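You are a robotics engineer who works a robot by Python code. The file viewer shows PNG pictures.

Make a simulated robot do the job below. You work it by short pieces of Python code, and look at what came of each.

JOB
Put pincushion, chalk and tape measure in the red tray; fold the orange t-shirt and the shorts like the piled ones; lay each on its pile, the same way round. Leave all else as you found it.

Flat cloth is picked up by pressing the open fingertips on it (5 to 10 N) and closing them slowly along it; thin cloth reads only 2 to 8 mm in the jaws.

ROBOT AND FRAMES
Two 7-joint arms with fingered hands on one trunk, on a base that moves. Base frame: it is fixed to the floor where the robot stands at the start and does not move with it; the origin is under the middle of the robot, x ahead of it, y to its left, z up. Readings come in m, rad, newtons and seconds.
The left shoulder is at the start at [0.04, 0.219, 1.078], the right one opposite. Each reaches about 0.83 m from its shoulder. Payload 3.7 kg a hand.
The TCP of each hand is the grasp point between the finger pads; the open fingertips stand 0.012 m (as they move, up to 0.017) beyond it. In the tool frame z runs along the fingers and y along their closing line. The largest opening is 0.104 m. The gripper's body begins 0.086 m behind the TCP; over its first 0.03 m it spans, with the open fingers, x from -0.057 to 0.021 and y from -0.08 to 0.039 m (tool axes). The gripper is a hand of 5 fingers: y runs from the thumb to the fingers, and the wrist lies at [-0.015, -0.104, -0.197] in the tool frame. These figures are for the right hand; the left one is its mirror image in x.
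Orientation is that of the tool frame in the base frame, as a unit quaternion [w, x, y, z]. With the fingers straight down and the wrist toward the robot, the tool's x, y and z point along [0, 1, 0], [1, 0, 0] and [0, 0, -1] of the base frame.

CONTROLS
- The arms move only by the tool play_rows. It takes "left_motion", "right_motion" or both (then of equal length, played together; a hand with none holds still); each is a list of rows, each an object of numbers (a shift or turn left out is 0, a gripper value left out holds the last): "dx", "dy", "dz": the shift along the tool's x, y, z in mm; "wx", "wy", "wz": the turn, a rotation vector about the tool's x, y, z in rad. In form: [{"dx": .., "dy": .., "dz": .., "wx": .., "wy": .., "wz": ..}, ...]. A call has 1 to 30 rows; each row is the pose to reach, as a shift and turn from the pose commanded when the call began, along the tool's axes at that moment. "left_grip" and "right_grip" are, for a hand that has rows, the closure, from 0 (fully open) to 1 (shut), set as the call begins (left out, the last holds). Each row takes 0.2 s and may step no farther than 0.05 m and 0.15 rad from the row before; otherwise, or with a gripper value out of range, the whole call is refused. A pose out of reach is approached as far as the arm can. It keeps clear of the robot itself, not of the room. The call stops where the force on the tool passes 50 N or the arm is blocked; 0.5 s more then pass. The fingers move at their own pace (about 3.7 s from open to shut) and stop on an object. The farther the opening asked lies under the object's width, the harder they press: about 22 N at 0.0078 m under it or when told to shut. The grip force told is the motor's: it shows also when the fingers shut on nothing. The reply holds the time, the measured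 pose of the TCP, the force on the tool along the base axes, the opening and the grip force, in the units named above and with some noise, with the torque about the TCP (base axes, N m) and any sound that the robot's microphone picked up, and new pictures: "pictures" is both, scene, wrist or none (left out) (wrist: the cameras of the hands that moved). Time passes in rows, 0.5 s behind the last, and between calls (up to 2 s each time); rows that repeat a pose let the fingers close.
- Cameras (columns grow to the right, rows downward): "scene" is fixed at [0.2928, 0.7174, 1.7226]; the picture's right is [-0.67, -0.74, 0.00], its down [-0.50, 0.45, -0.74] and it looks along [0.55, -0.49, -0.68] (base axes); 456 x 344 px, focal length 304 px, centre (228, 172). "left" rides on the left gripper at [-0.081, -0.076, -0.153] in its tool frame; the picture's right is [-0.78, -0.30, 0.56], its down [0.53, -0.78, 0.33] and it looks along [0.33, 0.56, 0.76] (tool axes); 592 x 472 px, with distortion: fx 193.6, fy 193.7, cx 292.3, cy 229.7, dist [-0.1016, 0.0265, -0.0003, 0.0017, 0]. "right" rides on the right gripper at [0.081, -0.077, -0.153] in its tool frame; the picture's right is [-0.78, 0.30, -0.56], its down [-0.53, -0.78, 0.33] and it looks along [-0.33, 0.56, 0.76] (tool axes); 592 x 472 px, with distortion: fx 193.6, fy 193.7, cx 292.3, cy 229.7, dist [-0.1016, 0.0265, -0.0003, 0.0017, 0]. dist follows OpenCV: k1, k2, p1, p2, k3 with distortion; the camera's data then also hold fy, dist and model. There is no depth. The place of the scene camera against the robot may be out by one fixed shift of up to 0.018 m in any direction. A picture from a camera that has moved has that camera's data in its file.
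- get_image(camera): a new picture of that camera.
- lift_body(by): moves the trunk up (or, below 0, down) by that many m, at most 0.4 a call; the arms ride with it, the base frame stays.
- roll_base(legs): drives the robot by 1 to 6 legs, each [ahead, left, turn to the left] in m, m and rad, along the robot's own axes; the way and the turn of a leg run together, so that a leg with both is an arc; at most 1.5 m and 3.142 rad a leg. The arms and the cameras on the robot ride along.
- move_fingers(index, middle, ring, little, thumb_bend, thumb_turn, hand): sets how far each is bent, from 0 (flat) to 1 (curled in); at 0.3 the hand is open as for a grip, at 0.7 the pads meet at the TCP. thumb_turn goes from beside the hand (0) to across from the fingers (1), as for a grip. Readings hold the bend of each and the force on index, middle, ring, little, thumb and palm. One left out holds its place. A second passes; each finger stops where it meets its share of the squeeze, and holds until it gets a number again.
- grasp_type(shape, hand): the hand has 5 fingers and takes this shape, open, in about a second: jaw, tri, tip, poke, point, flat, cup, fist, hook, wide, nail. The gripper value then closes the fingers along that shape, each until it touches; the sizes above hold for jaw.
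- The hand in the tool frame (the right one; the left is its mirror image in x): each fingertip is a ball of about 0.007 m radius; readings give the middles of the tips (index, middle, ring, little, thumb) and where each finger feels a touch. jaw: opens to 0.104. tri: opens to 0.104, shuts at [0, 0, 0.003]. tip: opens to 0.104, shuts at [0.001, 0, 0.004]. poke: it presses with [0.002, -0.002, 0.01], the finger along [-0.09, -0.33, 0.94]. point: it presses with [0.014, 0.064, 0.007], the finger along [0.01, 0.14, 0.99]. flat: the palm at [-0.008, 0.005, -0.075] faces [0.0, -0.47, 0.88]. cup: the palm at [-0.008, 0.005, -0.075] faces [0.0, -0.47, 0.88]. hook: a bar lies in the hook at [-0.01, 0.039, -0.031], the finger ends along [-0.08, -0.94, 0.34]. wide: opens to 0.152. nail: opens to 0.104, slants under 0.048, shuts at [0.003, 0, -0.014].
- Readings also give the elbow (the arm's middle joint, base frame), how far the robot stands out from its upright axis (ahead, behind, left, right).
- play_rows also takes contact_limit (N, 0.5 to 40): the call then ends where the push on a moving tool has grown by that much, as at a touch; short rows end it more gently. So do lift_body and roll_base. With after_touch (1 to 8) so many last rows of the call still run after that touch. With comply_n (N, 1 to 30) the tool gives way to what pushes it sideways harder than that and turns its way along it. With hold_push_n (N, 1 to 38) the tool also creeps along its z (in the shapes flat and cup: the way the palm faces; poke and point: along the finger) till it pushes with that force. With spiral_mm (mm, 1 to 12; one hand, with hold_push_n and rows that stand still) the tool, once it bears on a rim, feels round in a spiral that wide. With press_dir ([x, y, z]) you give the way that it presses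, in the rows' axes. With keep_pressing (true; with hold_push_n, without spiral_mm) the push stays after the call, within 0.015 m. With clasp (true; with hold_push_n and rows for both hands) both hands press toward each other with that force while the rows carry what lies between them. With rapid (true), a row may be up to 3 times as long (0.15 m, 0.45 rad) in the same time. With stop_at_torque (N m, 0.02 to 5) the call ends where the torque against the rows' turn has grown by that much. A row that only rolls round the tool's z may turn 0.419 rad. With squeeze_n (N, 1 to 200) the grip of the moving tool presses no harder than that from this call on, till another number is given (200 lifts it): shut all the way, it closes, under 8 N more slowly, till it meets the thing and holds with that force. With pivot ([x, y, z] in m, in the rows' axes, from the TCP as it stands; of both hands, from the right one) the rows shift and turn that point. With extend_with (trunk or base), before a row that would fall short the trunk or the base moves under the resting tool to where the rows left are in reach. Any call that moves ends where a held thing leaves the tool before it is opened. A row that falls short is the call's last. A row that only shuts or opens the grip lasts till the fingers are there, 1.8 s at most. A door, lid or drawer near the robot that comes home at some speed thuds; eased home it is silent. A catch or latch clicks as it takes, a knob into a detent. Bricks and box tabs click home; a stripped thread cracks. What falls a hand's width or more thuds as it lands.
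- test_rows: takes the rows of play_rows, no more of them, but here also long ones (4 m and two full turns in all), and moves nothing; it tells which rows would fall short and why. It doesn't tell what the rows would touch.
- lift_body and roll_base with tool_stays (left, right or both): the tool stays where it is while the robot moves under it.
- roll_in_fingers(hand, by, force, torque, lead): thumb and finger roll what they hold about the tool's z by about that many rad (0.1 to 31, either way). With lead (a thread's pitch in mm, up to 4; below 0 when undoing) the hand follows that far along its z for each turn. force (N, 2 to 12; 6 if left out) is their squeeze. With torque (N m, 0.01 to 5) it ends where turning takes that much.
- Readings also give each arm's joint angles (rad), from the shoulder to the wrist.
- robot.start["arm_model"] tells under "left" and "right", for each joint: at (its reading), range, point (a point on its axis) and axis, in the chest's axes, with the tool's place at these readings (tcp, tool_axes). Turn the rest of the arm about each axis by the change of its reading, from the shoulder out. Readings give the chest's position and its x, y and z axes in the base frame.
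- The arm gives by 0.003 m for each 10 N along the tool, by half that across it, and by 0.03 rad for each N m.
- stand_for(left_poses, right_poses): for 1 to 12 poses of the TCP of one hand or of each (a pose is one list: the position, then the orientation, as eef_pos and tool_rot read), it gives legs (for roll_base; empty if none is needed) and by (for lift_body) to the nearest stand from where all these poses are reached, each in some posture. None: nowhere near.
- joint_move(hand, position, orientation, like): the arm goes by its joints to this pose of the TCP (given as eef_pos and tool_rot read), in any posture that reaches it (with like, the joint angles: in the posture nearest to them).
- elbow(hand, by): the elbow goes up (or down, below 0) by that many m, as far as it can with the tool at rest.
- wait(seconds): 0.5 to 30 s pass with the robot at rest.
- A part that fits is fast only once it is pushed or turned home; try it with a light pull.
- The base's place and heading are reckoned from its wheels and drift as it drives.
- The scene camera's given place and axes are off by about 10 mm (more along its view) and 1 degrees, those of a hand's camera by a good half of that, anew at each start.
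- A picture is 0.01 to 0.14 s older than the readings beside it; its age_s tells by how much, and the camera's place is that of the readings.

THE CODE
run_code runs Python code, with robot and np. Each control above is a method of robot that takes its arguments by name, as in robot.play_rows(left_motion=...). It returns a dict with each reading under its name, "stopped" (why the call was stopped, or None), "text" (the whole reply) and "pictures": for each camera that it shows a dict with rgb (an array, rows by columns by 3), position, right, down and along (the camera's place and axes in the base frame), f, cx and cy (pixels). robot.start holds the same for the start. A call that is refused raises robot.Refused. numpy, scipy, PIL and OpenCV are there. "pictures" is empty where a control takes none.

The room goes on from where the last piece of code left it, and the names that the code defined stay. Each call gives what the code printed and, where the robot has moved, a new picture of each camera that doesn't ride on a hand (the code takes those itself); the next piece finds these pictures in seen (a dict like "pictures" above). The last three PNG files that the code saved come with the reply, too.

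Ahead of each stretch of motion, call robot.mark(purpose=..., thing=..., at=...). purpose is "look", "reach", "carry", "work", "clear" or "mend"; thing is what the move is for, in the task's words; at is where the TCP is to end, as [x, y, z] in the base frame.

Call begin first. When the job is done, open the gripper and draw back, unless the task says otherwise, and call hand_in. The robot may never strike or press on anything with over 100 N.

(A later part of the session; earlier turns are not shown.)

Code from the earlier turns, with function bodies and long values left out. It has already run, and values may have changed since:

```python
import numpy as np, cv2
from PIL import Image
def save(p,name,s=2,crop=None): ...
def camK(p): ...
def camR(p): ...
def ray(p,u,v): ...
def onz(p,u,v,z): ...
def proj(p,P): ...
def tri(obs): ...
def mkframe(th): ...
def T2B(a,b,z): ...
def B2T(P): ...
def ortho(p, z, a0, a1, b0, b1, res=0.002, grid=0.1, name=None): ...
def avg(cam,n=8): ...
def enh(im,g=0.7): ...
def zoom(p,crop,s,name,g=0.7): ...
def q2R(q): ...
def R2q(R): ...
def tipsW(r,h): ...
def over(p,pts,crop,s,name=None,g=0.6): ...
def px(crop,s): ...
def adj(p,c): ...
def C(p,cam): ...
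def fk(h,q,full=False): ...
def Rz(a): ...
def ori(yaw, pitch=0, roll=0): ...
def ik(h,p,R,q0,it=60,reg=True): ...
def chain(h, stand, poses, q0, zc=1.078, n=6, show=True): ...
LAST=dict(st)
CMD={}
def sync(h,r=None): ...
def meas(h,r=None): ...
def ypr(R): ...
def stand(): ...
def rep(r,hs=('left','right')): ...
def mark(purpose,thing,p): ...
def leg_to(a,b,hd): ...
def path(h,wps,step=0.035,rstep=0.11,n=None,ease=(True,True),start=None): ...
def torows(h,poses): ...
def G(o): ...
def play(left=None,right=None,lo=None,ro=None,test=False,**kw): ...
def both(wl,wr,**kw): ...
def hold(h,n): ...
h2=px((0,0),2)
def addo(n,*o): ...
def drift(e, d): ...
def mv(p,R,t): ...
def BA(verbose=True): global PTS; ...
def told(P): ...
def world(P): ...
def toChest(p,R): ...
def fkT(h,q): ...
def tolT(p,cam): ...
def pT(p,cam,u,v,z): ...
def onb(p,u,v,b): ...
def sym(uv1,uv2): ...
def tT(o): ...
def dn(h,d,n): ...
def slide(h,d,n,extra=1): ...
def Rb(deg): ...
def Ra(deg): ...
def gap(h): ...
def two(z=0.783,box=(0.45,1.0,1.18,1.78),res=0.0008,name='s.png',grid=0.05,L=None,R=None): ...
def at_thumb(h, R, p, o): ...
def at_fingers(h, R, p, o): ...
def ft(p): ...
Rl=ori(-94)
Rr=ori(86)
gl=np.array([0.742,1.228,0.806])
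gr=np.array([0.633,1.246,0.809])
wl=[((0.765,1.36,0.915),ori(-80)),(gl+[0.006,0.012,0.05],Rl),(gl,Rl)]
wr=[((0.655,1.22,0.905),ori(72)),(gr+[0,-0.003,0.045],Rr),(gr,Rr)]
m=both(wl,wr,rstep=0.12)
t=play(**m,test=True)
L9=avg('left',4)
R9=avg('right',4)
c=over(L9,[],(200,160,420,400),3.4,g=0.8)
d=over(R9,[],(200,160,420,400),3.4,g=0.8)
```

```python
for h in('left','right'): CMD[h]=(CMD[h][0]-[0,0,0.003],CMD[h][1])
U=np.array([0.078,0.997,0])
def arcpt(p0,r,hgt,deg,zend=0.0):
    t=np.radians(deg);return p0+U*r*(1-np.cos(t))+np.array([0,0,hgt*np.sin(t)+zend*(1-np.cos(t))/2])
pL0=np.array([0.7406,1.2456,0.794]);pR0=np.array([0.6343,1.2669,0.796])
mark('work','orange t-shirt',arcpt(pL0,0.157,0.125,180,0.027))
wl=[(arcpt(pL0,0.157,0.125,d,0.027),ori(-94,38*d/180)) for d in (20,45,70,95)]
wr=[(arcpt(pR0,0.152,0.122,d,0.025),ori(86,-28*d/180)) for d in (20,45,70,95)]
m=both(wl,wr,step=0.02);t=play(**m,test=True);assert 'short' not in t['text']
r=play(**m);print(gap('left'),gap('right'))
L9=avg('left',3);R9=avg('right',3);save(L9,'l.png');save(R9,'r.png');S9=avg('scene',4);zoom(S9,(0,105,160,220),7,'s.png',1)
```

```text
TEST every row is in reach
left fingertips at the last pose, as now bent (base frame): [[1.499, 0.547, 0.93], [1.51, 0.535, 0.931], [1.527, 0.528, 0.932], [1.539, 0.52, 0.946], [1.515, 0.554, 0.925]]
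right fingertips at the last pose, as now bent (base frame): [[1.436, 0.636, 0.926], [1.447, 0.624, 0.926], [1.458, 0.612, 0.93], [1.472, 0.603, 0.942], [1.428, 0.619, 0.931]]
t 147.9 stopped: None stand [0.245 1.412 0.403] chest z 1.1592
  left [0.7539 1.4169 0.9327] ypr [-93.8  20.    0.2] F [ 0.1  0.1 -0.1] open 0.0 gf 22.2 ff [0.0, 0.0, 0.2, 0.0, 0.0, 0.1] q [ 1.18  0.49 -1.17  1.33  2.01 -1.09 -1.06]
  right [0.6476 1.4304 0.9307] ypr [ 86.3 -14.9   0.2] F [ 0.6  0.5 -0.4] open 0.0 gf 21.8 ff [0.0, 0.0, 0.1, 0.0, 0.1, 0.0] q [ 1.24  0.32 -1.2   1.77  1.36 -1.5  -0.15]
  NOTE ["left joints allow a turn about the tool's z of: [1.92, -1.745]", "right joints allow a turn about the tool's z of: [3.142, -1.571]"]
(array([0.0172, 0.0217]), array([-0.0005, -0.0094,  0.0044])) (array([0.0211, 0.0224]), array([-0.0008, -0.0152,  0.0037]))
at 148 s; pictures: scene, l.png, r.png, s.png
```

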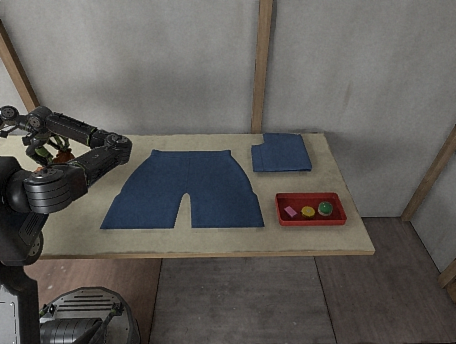

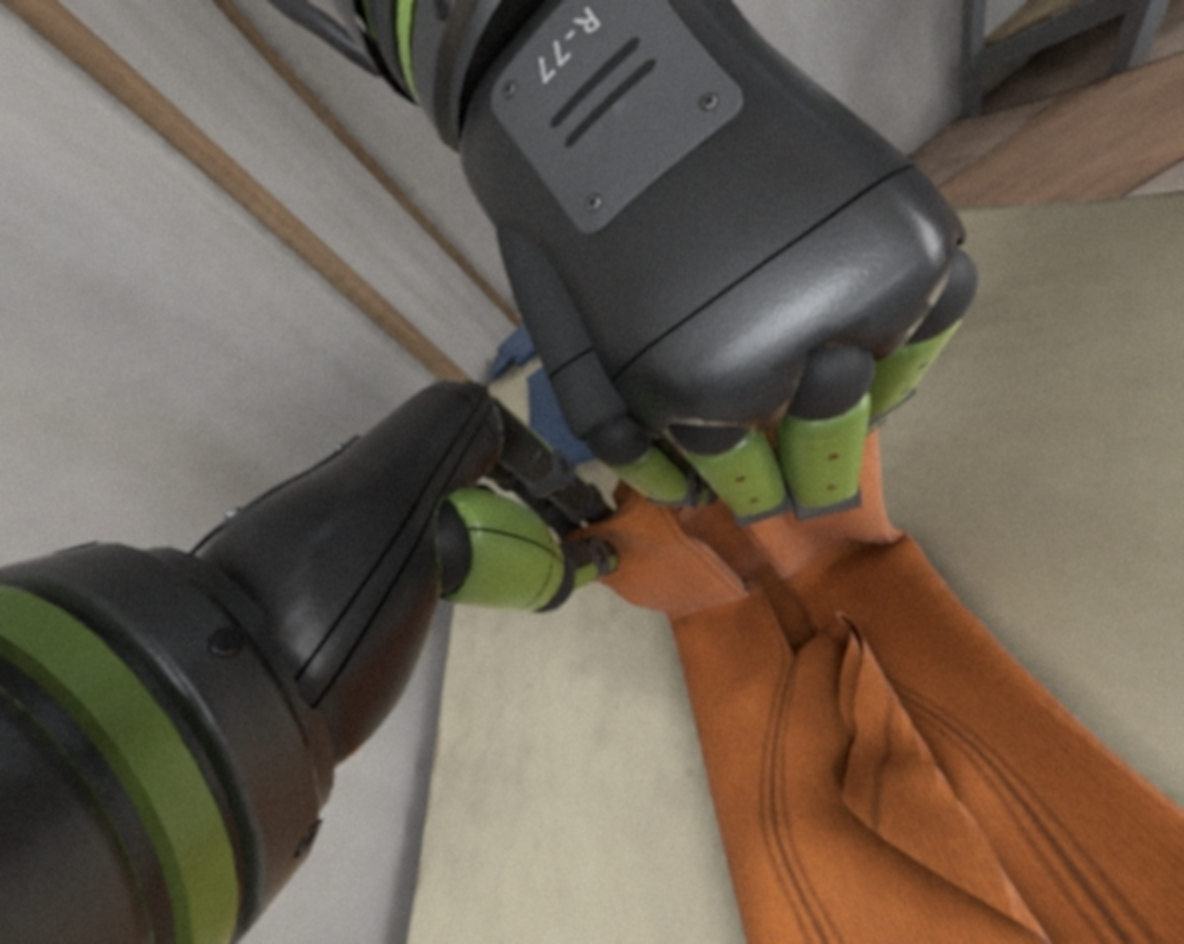

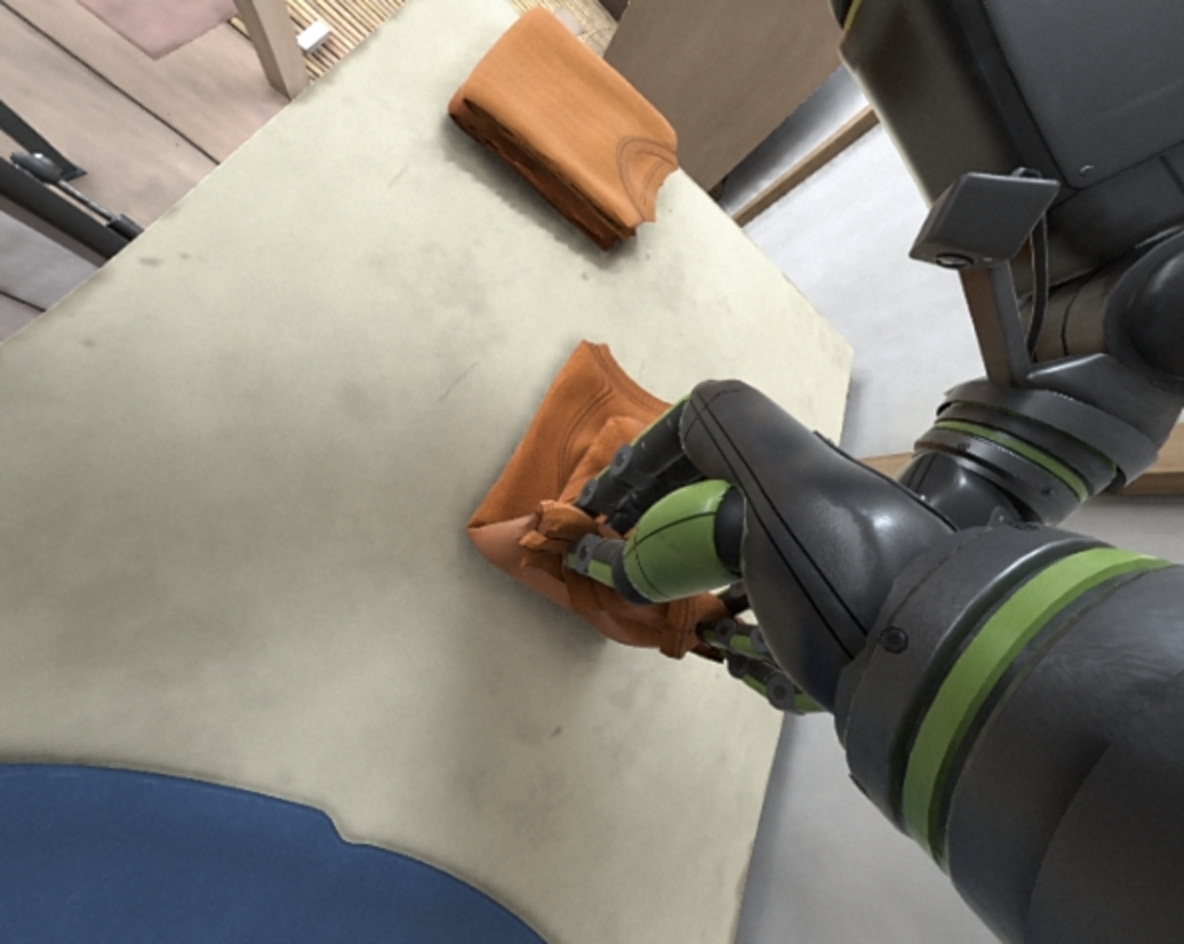

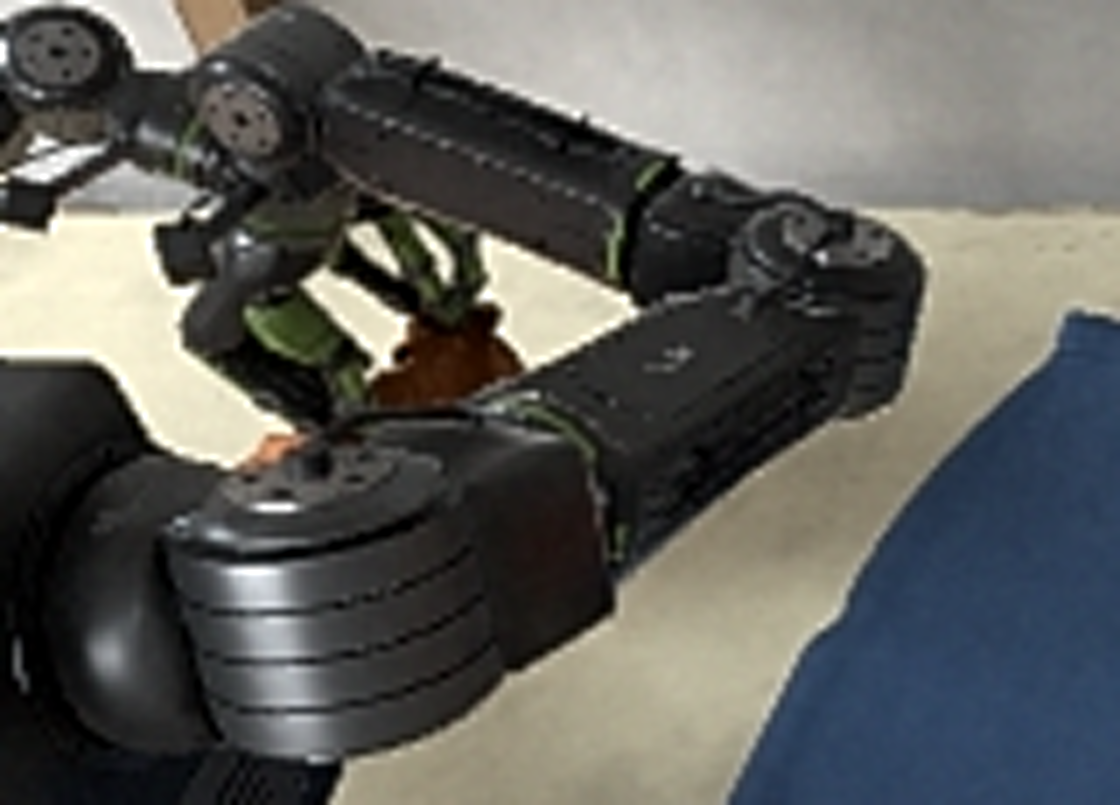

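```python
two(z=0.788,box=(0.55,0.9,1.3,1.75),res=0.0006,grid=0.05)
print(pT(R9,'right',*h2(468,528),0.788),pT(L9,'left',*h2(903,535),0.79),pT(L9,'left',*h2(668,616),0.79),pT(R9,'right',*h2(607,345),0.78))
```

```text
[0.62067184 1.41283543 0.788     ] [0.62434279 1.41602459 0.79      ] [0.78420043 1.38442545 0.79      ] [0.6637416  1.63129193 0.78      ]
at 148 s; pictures: s.png
```

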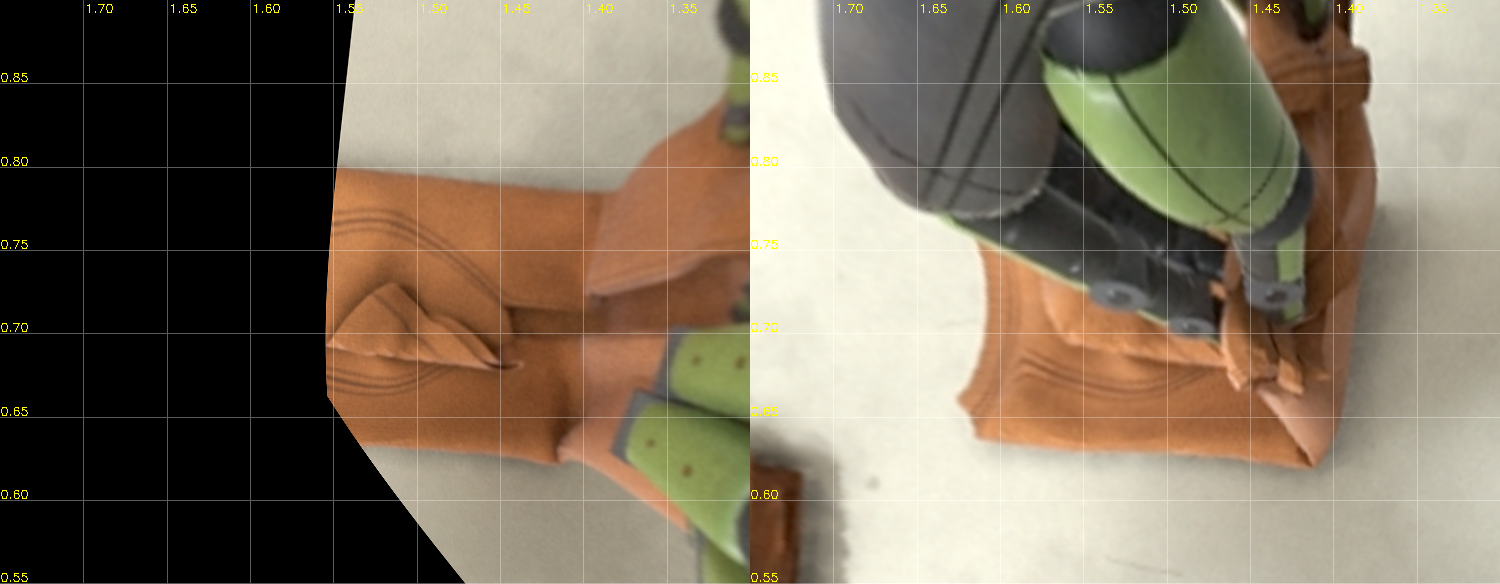

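```python
wl=[(arcpt(pL0,0.157,0.125,d,0.027),ori(-94,38*d/180)) for d in (120,145,165,180)]
wr=[(arcpt(pR0,0.152,0.122,d,0.025),ori(86,-28*d/180)) for d in (120,145,165,180)]
m=both(wl,wr,step=0.02);t=play(**m,test=True);assert 'short' not in t['text']
r=play(**m);print(gap('left'),gap('right'))
L9=avg('left',3);R9=avg('right',3);save(L9,'l.png');save(R9,'r.png');two(z=0.80,box=(0.55,0.9,1.3,1.75),res=0.0006,grid=0.05)
```

```text
TEST every row is in reach
left fingertips at the last pose, as now bent (base frame): [[1.601, 0.646, 0.821], [1.614, 0.632, 0.822], [1.631, 0.627, 0.82], [1.646, 0.622, 0.832], [1.616, 0.65, 0.812]]
right fingertips at the last pose, as now bent (base frame): [[1.536, 0.732, 0.815], [1.549, 0.717, 0.815], [1.557, 0.707, 0.82], [1.574, 0.701, 0.83], [1.528, 0.715, 0.824]]
t 150.7 stopped: None stand [0.245 1.412 0.403] chest z 1.1591
  left [0.7646 1.56   0.8204] ypr [-93.8  38.2   0.3] F [0.4 0.4 0.2] open 0.0 gf 21.9 ff [0.0, 0.1, 0.0, 0.0, 0.0, 0.1] q [ 0.9   0.52 -0.92  0.75  2.32 -1.47 -1.8 ]
  right [0.6573 1.5696 0.8199] ypr [ 86.3 -27.9   0.4] F [ 0.8  0.8 -0.6] open 0.0 gf 21.9 ff [0.1, 0.0, 0.1, 0.0, 0.0, 0.0] q [ 1.27 -0.26 -1.56  1.02  1.32 -1.34 -0.22]
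  NOTE ["left joints allow a turn about the tool's z of: [0.349, -1.222]", "right joints allow a turn about the tool's z of: [1.222, -0.349]"]
(array([0.0172, 0.0217]), array([-0.0005, -0.0094,  0.0044])) (array([0.0195, 0.0224]), array([-0.0008, -0.0152,  0.0037]))
at 151 s; pictures: scene, l.png, r.png, s.png
```

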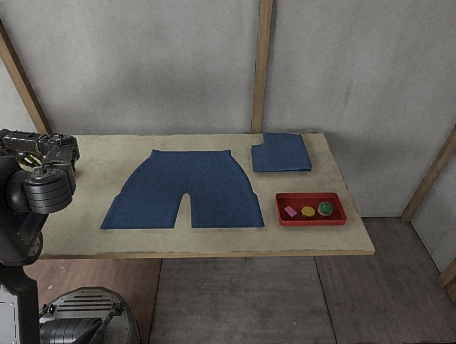

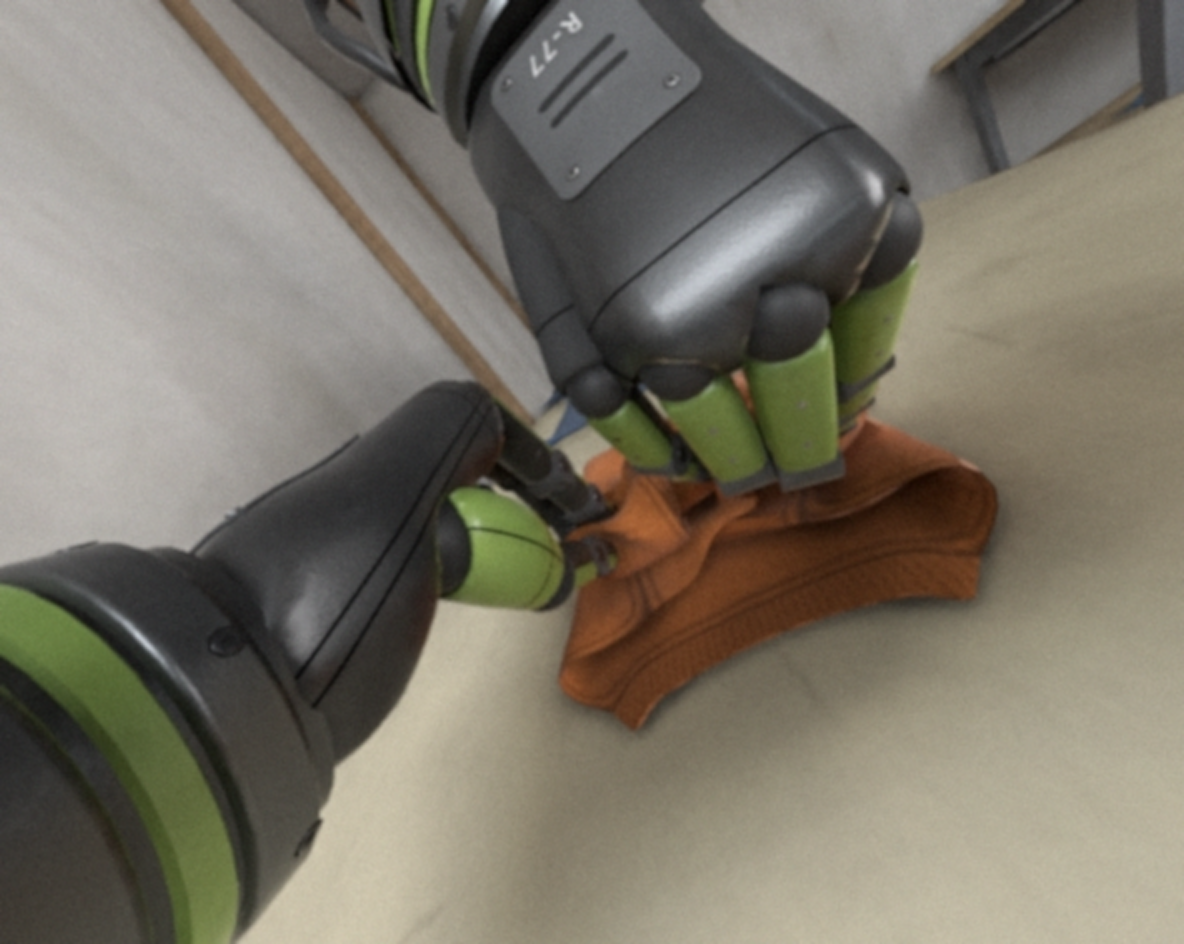

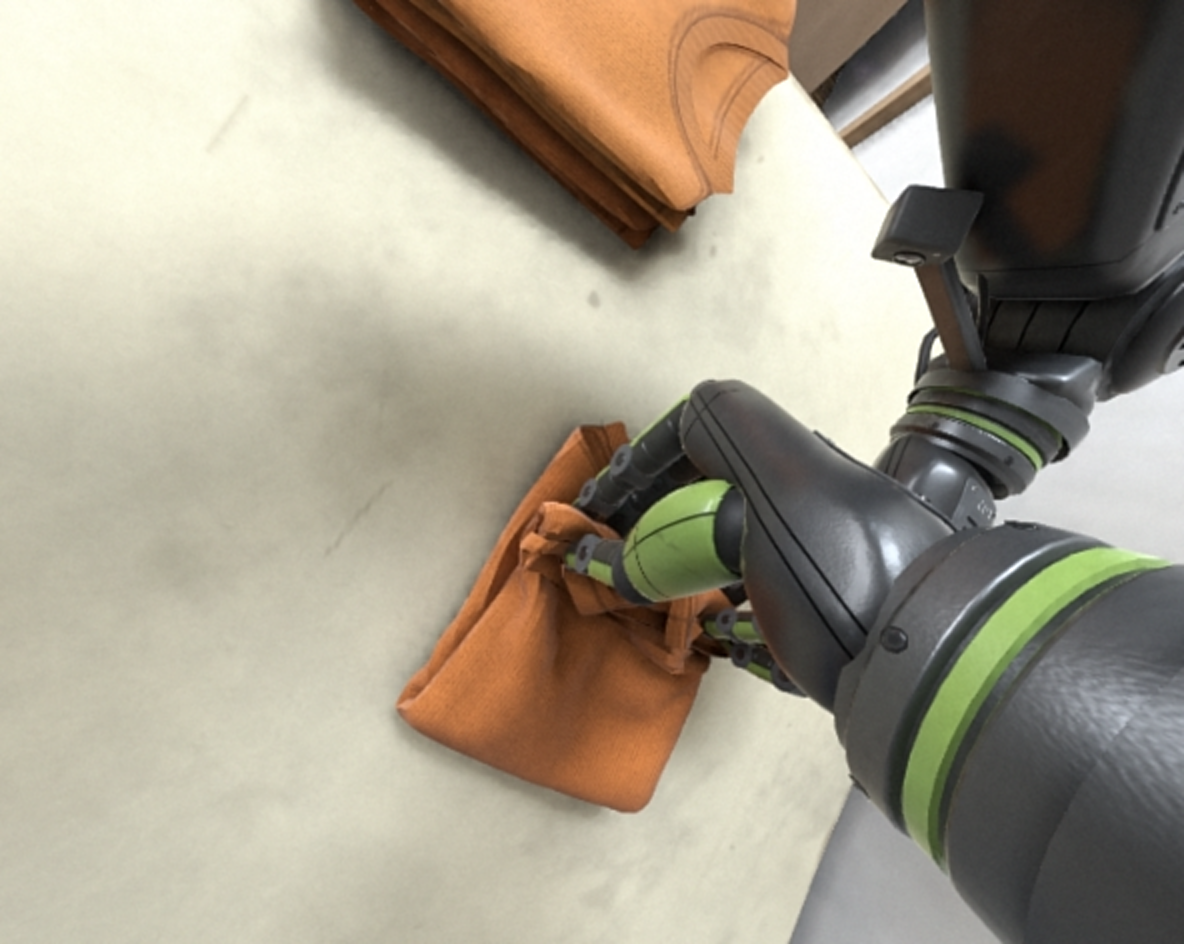

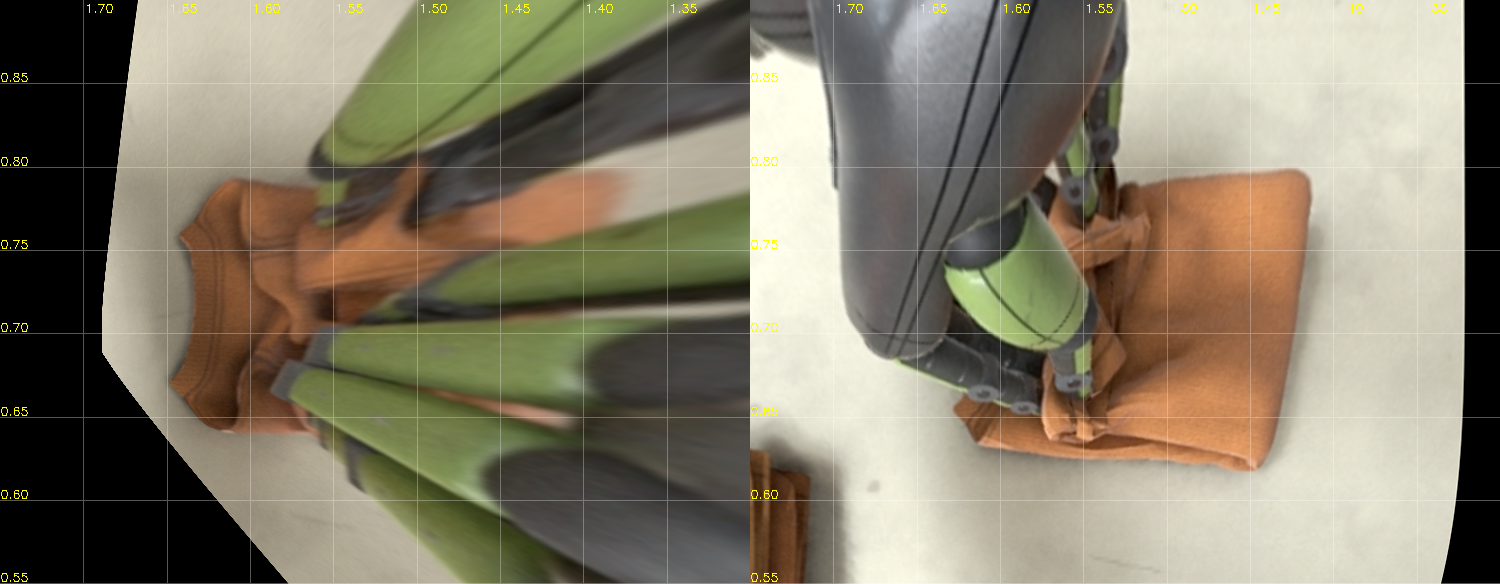

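```python
pl=CMD['left'][0]-0.012*U;pr=CMD['right'][0]-0.016*U
mark('work','orange t-shirt',pl)
r=play(left=path('left',[(pl,None)],n=3),right=path('right',[(pr,None)],n=3))
mark('clear','orange t-shirt',(0.76,1.68,0.94))
r=play(left=hold('left',1),right=hold('right',1),lo=0.016,ro=0.016)
Z=np.array([0,0,1.])
wl=[(pl+0.012*U+0.002*Z,ori(-94,24)),(pl+0.04*U,ori(-94,6)),(pl+0.068*U-0.002*Z,ori(-94,0)),(pl+0.08*U+0.04*Z,ori(-90,0)),((0.77,1.66,0.94),ori(-70,0))]
wr=[(pr+0.014*U+0.002*Z,ori(86,-14)),(pr+0.043*U+0.001*Z,ori(86,2)),(pr+0.072*U-0.001*Z,ori(86,6)),(pr+0.07*U+0.045*Z,ori(82,5)),((0.62,1.46,0.94),ori(55,0))]
m=both(wl,wr,step=0.022);t=play(**m,test=True);assert 'short' not in t['text']
r=play(**m,lo=0.028,ro=0.028)
L9=avg('left',6);R9=avg('right',6);save(L9,'l.png');save(R9,'r.png');two(z=0.80,box=(0.55,0.9,1.3,1.75),res=0.0006,grid=0.05)
```

```text
t 152.6 stopped: None stand [0.245 1.412 0.403] chest z 1.1591
  left [0.7642 1.5485 0.8209] ypr [-93.7  38.1   0.1] F [ 0.4  0.6 -0.1] open 0.0 gf 22.0 ff [0.0, 0.0, 0.0, 0.1, 0.1, 0.0] q [ 0.89  0.51 -0.92  0.78  2.31 -1.44 -1.78]
  right [0.6564 1.5537 0.8201] ypr [ 86.2 -27.9   0.3] F [ 0.8  1.4 -0.4] open 0.0 gf 22.6 ff [0.0, 0.1, 0.0, 0.0, 0.1, 0.0] q [ 1.27 -0.19 -1.55  1.1   1.31 -1.35 -0.19]
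  NOTE ["left joints allow a turn about the tool's z of: [0.349, -1.222]", "right joints allow a turn about the tool's z of: [1.396, -0.524]"]
t 153.9 stopped: None stand [0.245 1.412 0.403] chest z 1.1591
  left [0.7641 1.5482 0.8209] ypr [-93.8  38.2   0.2] F [ 0.8  0.6 -0.2] open 0.0166 gf 6.2 ff [0.0, 0.1, 0.0, 0.1, 0.0, 0.0] q [ 0.89  0.51 -0.92  0.78  2.31 -1.44 -1.78]
  right [0.6563 1.5536 0.82  ] ypr [ 86.2 -27.9   0.3] F [ 0.6  1.  -0.5] open 0.0166 gf 0.0 ff [0.1, 0.1, 0.0, 0.0, 0.0, 0.0] q [ 1.27 -0.19 -1.56  1.1   1.31 -1.35 -0.19]
  NOTE ["left joints allow a turn about the tool's z of: [0.349, -1.222]", "right joints allow a turn about the tool's z of: [1.396, -0.524]"]
TEST every row is in reach
left fingertips at the last pose, as now bent (base frame): [[1.673, 0.71, 0.937], [1.688, 0.703, 0.937], [1.704, 0.699, 0.94], [1.718, 0.692, 0.953], [1.686, 0.728, 0.939]]
right fingertips at the last pose, as now bent (base frame): [[1.45, 0.679, 0.936], [1.454, 0.662, 0.936], [1.458, 0.646, 0.94], [1.464, 0.632, 0.953], [1.422, 0.666, 0.937]]
t 158.3 stopped: None stand [0.245 1.412 0.403] chest z 1.1586
  left [0.7698 1.6613 0.9398] ypr [-69.8   0.    0.5] F [ 0.3 -0.  -0.1] open 0.0272 gf 0.0 ff [0.0, 0.1, 0.0, 0.0, 0.0, 0.0] q [ 1.27  0.93 -1.18  1.45  1.82 -1.23 -0.81]
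  right [0.6202 1.4592 0.9395] ypr [55.3 -0.   0. ] F [0.4 0.2 0.3] open 0.0278 gf 0.0 ff [0.1, 0.1, 0.1, 0.0, 0.0, 0.0] q [ 1.28  0.44 -1.35  2.11  0.99 -1.27  0.69]
  NOTE ["left joints allow a turn about the tool's z of: [2.094, -3.665]", "right joints allow a turn about the tool's z of: [2.269, -3.491]"]
at 158 s; pictures: scene, l.png, r.png, s.png
```

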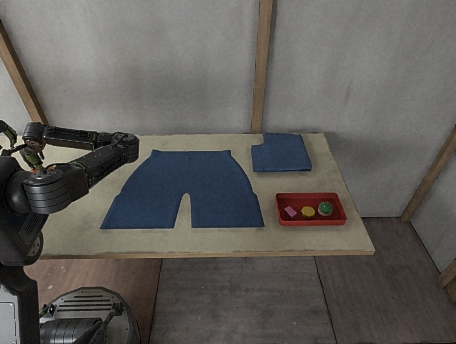

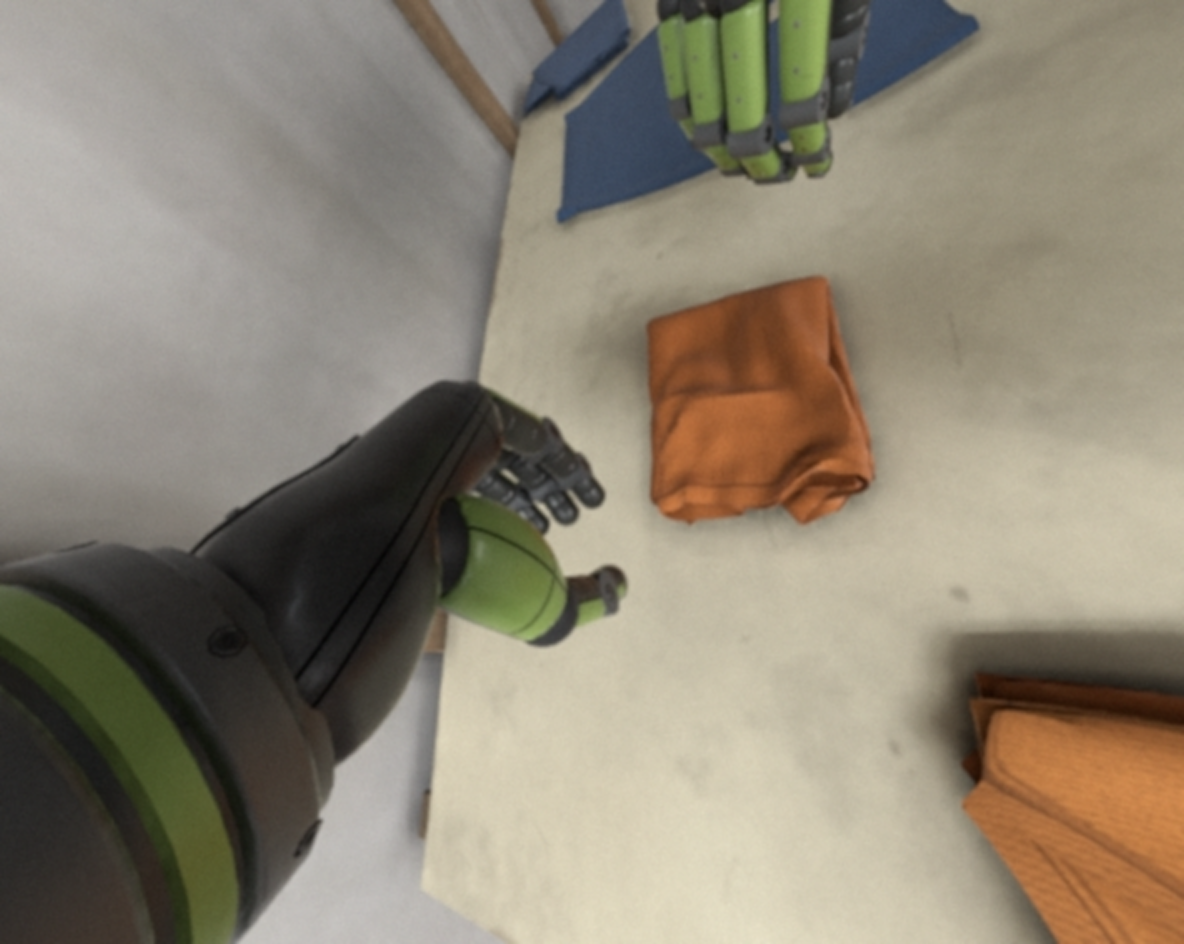

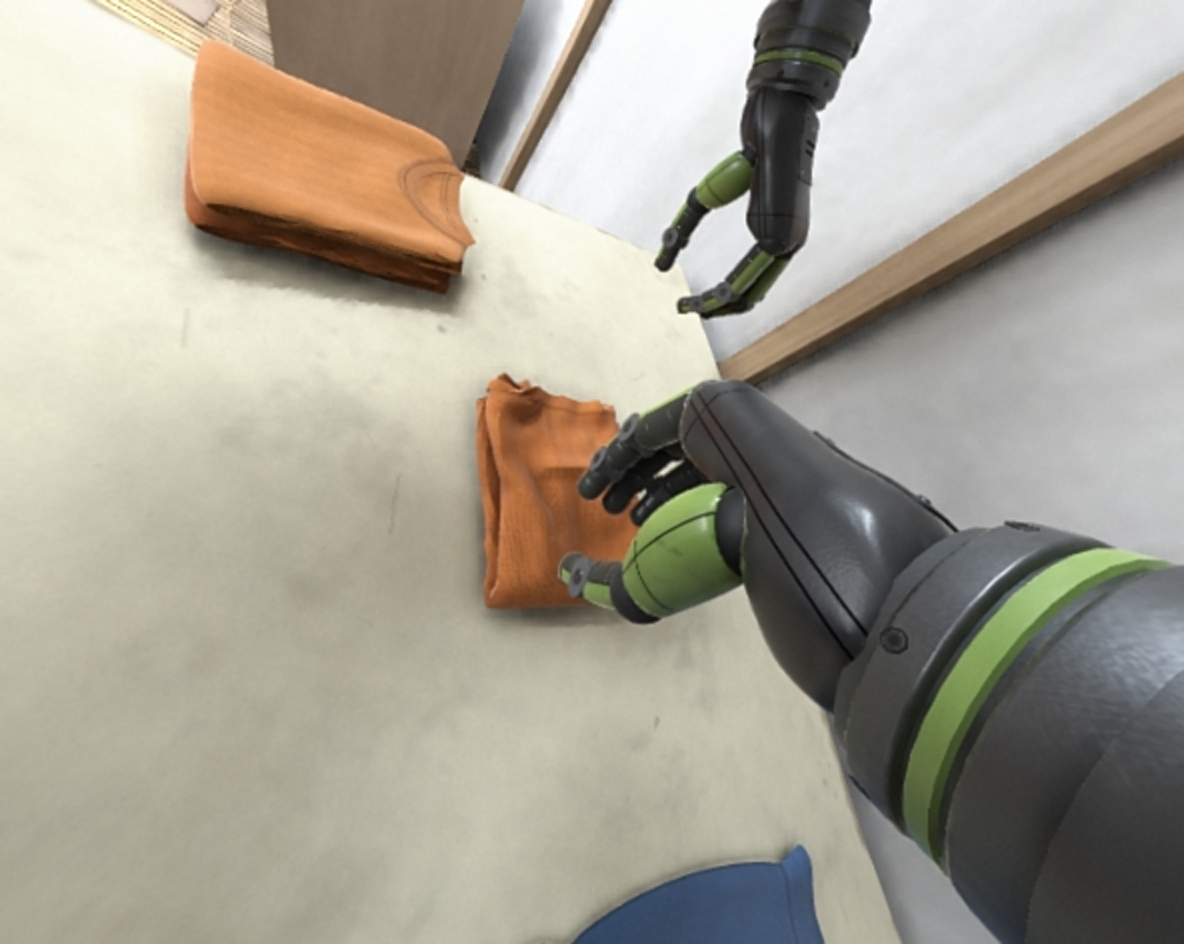

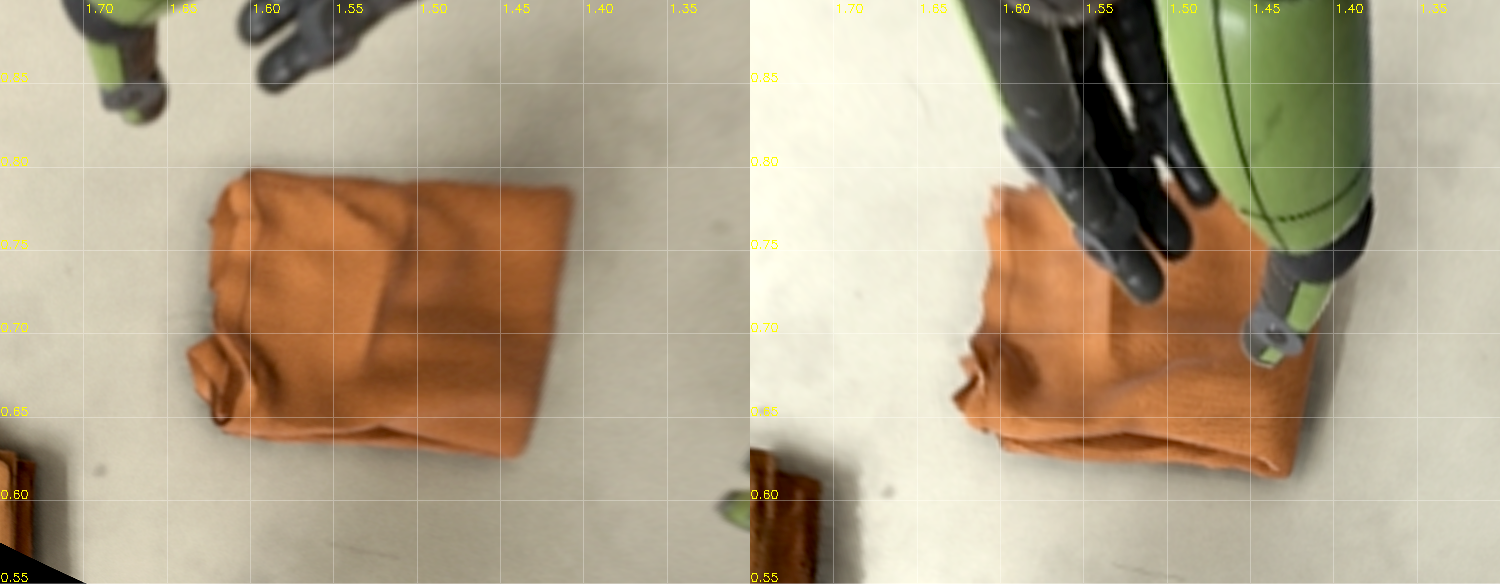

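```python
gl=np.array([0.765,1.433,0.815]);gr=np.array([0.643,1.449,0.815]);Rl=ori(-97);Rr=ori(80)
wl=[(gl+[0.004,0.03,0.06],ori(-92)),(gl,Rl)];wr=[(gr+[-0.005,0,0.06],ori(74)),(gr,Rr)]
ql=chain('left',stand(),wl+[((0.775,1.58,1.03),ori(-97,15))],LAST['left_joint angles'],zc=1.158)
qr=chain('right',stand(),wr+[((0.655,1.595,1.03),ori(80,-10))],LAST['right_joint angles'],zc=1.158)
for sd in ((0.2,1.5,45),(0.2,1.48,55),(0.22,1.5,60)):
    print(sd)
    def Rm(deg): return Rz(np.radians(deg))
    # poses as they ride with the base
    s0_=stand();D=Rm(sd[2]-s0_[2])
    def ride(p): return D@(np.array(p)-[s0_[0],s0_[1],0])+[sd[0],sd[1],0]
    print(ride((0.775,1.58,1.03)).round(2),ride((0.655,1.595,1.03)).round(2))
    chain('left',sd,[((0.66,1.89,1.04),ori(-3,20)),((0.55,1.89,0.97),ori(-3,30)),((0.435,1.89,0.845),ori(-3,35))],ql,zc=1.158,n=12)
    chain('right',sd,[((0.66,1.77,1.04),ori(174,-15)),((0.55,1.77,0.97),ori(174,-22)),((0.435,1.77,0.845),ori(174,-28))],qr,zc=1.158,n=12)
```

```text
l [0.769 1.463 0.875] err 0.000 q [ 1.24  0.45 -1.28  1.26  1.75 -1.2  -0.94] marg 0.81 elbow [0.56 1.75 1.07]
l [0.765 1.433 0.815] err 0.000 q [ 1.16  0.33 -1.32  1.11  1.74 -1.16 -1.09] marg 0.73 elbow [0.56 1.72 1.04]
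l [0.775 1.58  1.03 ] err 0.000 q [ 1.37  0.66 -1.04  1.13  2.11 -1.56 -1.19] marg 0.45 elbow [0.54 1.82 1.12]
r [0.638 1.449 0.875] err 0.000 q [ 1.2   0.51 -1.42  1.93  1.18 -1.01  0.13] marg 0.58 elbow [0.55 1.06 1.06]
r [0.643 1.449 0.815] err 0.000 q [ 1.11  0.48 -1.49  1.8   1.21 -0.89 -0.11] marg 0.71 elbow [0.55 1.07 1.03]
r [0.655 1.595 1.03 ] err 0.000 q [ 1.59 -0.1  -1.31  1.33  1.51 -1.36  0.03] marg 0.30 elbow [0.6  1.25 1.17]
(0.2, 1.5, 45)
[0.46 1.99 1.03] [0.36 1.92 1.03]
l [0.66 1.89 1.04] err 0.000 q [ 1.5   0.39 -1.36  1.45  1.23 -0.78  0.29] marg 0.79 elbow [0.21 1.97 1.14]
l [0.55 1.89 0.97] err 0.000 q [ 1.18  0.79 -1.32  1.94  0.81 -0.54  0.54] marg 0.57 elbow [0.08 1.99 1.07]
l [0.435 1.89  0.845] err 0.000 q [ 0.54  1.05 -1.1   2.04  0.33 -0.15  0.64] marg 0.48 elbow [-0.05  1.94  1.01]
r [0.66 1.77 1.04] err 0.000 q [ 1.57  0.42 -1.22  1.16  1.83 -1.86 -1.41] marg 0.15 elbow [0.67 1.5  1.17]
r [0.55 1.77 0.97] err 0.000 q [ 1.43  0.39 -1.27  1.6   1.68 -1.69 -1.03] marg 0.32 elbow [0.67 1.51 1.12]
r [0.435 1.77  0.845] err 0.000 q [ 1.24  0.18 -1.5   1.74  1.36 -1.51 -0.72] marg 0.50 elbow [0.62 1.56 1.06]
(0.2, 1.48, 55)
[0.37 2.01 1.03] [0.29 1.92 1.03]
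l [0.66 1.89 1.04] err 0.000 q [ 1.52  0.13 -1.36  1.17  1.44 -0.74  0.01] marg 0.53 elbow [0.21 1.91 1.14]
l [0.55 1.89 0.97] err 0.000 q [ 1.26  0.56 -1.38  1.72  1.09 -0.47  0.25] marg 0.79 elbow [0.07 1.94 1.08]
l [0.435 1.89  0.845] err 0.000 q [ 0.93  0.87 -1.47  1.85  0.91 -0.06  0.16] marg 0.66 elbow [-0.04  1.92  1.03]
r [0.66 1.77 1.04] err 0.000 q [ 1.54  0.64 -1.18  1.3   1.84 -1.85 -1.32] marg 0.15 elbow [0.7  1.5  1.16]
r [0.55 1.77 0.97] err 0.000 q [ 1.41  0.57 -1.24  1.7   1.68 -1.68 -0.95] marg 0.33 elbow [0.69 1.52 1.12]
r [0.435 1.77  0.845] err 0.000 q [ 1.22  0.34 -1.46  1.8   1.35 -1.51 -0.64] marg 0.50 elbow [0.64 1.57 1.06]
(0.22, 1.5, 60)
[0.34 2.04 1.03] [0.27 1.95 1.03]
l [0.66 1.89 1.04] err 0.000 q [ 1.52  0.07 -1.38  1.22  1.41 -0.74  0.06] marg 0.47 elbow [0.21 1.92 1.14]
l [0.55 1.89 0.97] err 0.000 q [ 1.26  0.5  -1.4   1.76  1.05 -0.49  0.28] marg 0.75 elbow [0.07 1.95 1.07]
l [0.435 1.89  0.845] err 0.000 q [ 0.95  0.82 -1.51  1.88  0.89 -0.08  0.16] marg 0.63 elbow [-0.05  1.92  1.02]
r [0.66 1.77 1.04] err 0.000 q [ 1.49  0.84 -1.12  1.55  1.89 -1.83 -1.18] marg 0.18 elbow [0.74 1.51 1.15]
r [0.55 1.77 0.97] err 0.000 q [ 1.37  0.72 -1.21  1.9   1.7  -1.66 -0.81] marg 0.35 elbow [0.72 1.54 1.12]
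r [0.435 1.77  0.845] err 0.000 q [ 1.19  0.44 -1.46  1.97  1.31 -1.51 -0.49] marg 0.49 elbow [0.67 1.61 1.05]
at 158 s; pictures: none, as the robot has not moved
```

```python
mark('reach','orange t-shirt',gl)
m=both(wl,wr,step=0.03);t=play(**m,test=True);assert 'short' not in t['text']
r=play(**m,lo=0.041,ro=0.041)
L9=avg('left',2);R9=avg('right',2)
a=over(L9,[],(200,160,420,400),3,g=0.8);b=over(R9,[],(200,160,420,400),3,g=0.8)
r=play(left=dn('left',0.015,3)+[dn('left',0.015,1)[0]]*2,right=dn('right',0.015,3)+[dn('right',0.015,1)[0]]*2,hold_push_n=7)
L9=avg('left',2);R9=avg('right',2)
c=over(L9,[],(200,160,420,400),3,g=0.8);d=over(R9,[],(200,160,420,400),3,g=0.8)
Image.fromarray(np.vstack([np.hstack([a,b]),np.hstack([c,d])])).save('l.png')
```

```text
TEST every row is in reach
left fingertips at the last pose, as now bent (base frame): [[1.509, 0.544, 0.811], [1.52, 0.532, 0.811], [1.53, 0.519, 0.815], [1.539, 0.505, 0.827], [1.545, 0.568, 0.812]]
right fingertips at the last pose, as now bent (base frame): [[1.459, 0.664, 0.811], [1.47, 0.651, 0.811], [1.48, 0.637, 0.814], [1.491, 0.628, 0.827], [1.429, 0.633, 0.812]]
t 161.2 stopped: None stand [0.245 1.412 0.403] chest z 1.16
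  left [0.7647 1.434  0.8147] ypr [-96.9  -0.4   0.2] F [ 0.3 -0.1  0.1] open 0.0388 gf 0.1 ff [0.1, 0.0, 0.0, 0.1, 0.0, 0.1] q [ 1.16  0.34 -1.31  1.12  1.73 -1.15 -1.09]
  right [0.6426 1.4482 0.8145] ypr [79.9 -0.2  0.3] F [0.1 0.1 0.7] open 0.0398 gf 0.0 ff [0.0, 0.1, 0.0, 0.0, 0.1, 0.0] q [ 1.11  0.48 -1.49  1.79  1.21 -0.89 -0.1 ]
  NOTE ["left joints allow a turn about the tool's z of: [0.698, -1.745]", "right joints allow a turn about the tool's z of: [1.745, -1.571]"]
t 162.4 stopped: None stand [0.245 1.412 0.403] chest z 1.16
  left [0.7658 1.433  0.7964] ypr [-96.9  -0.4   0.3] F [0.2 0.1 7.9] open 0.0416 gf 0.1 ff [0.0, 0.0, 0.0, 0.0, 0.1, 0.0] q [ 1.13  0.31 -1.31  1.07  1.72 -1.14 -1.13]
  right [0.6427 1.4486 0.7979] ypr [79.9  0.4  0. ] F [-0.  -0.1  6.7] open 0.0404 gf 0.1 ff [0.1, 0.0, 0.1, 0.1, 0.0, 0.1] q [ 1.08  0.48 -1.5   1.77  1.19 -0.86 -0.13]
  NOTE ["left joints allow a turn about the tool's z of: [0.698, -1.745]", "right joints allow a turn about the tool's z of: [2.967, -1.571]"]
  resync left off 0.0037 0.009
  resync right off 0.0022 0.007
at 162 s; pictures: scene, l.png
```

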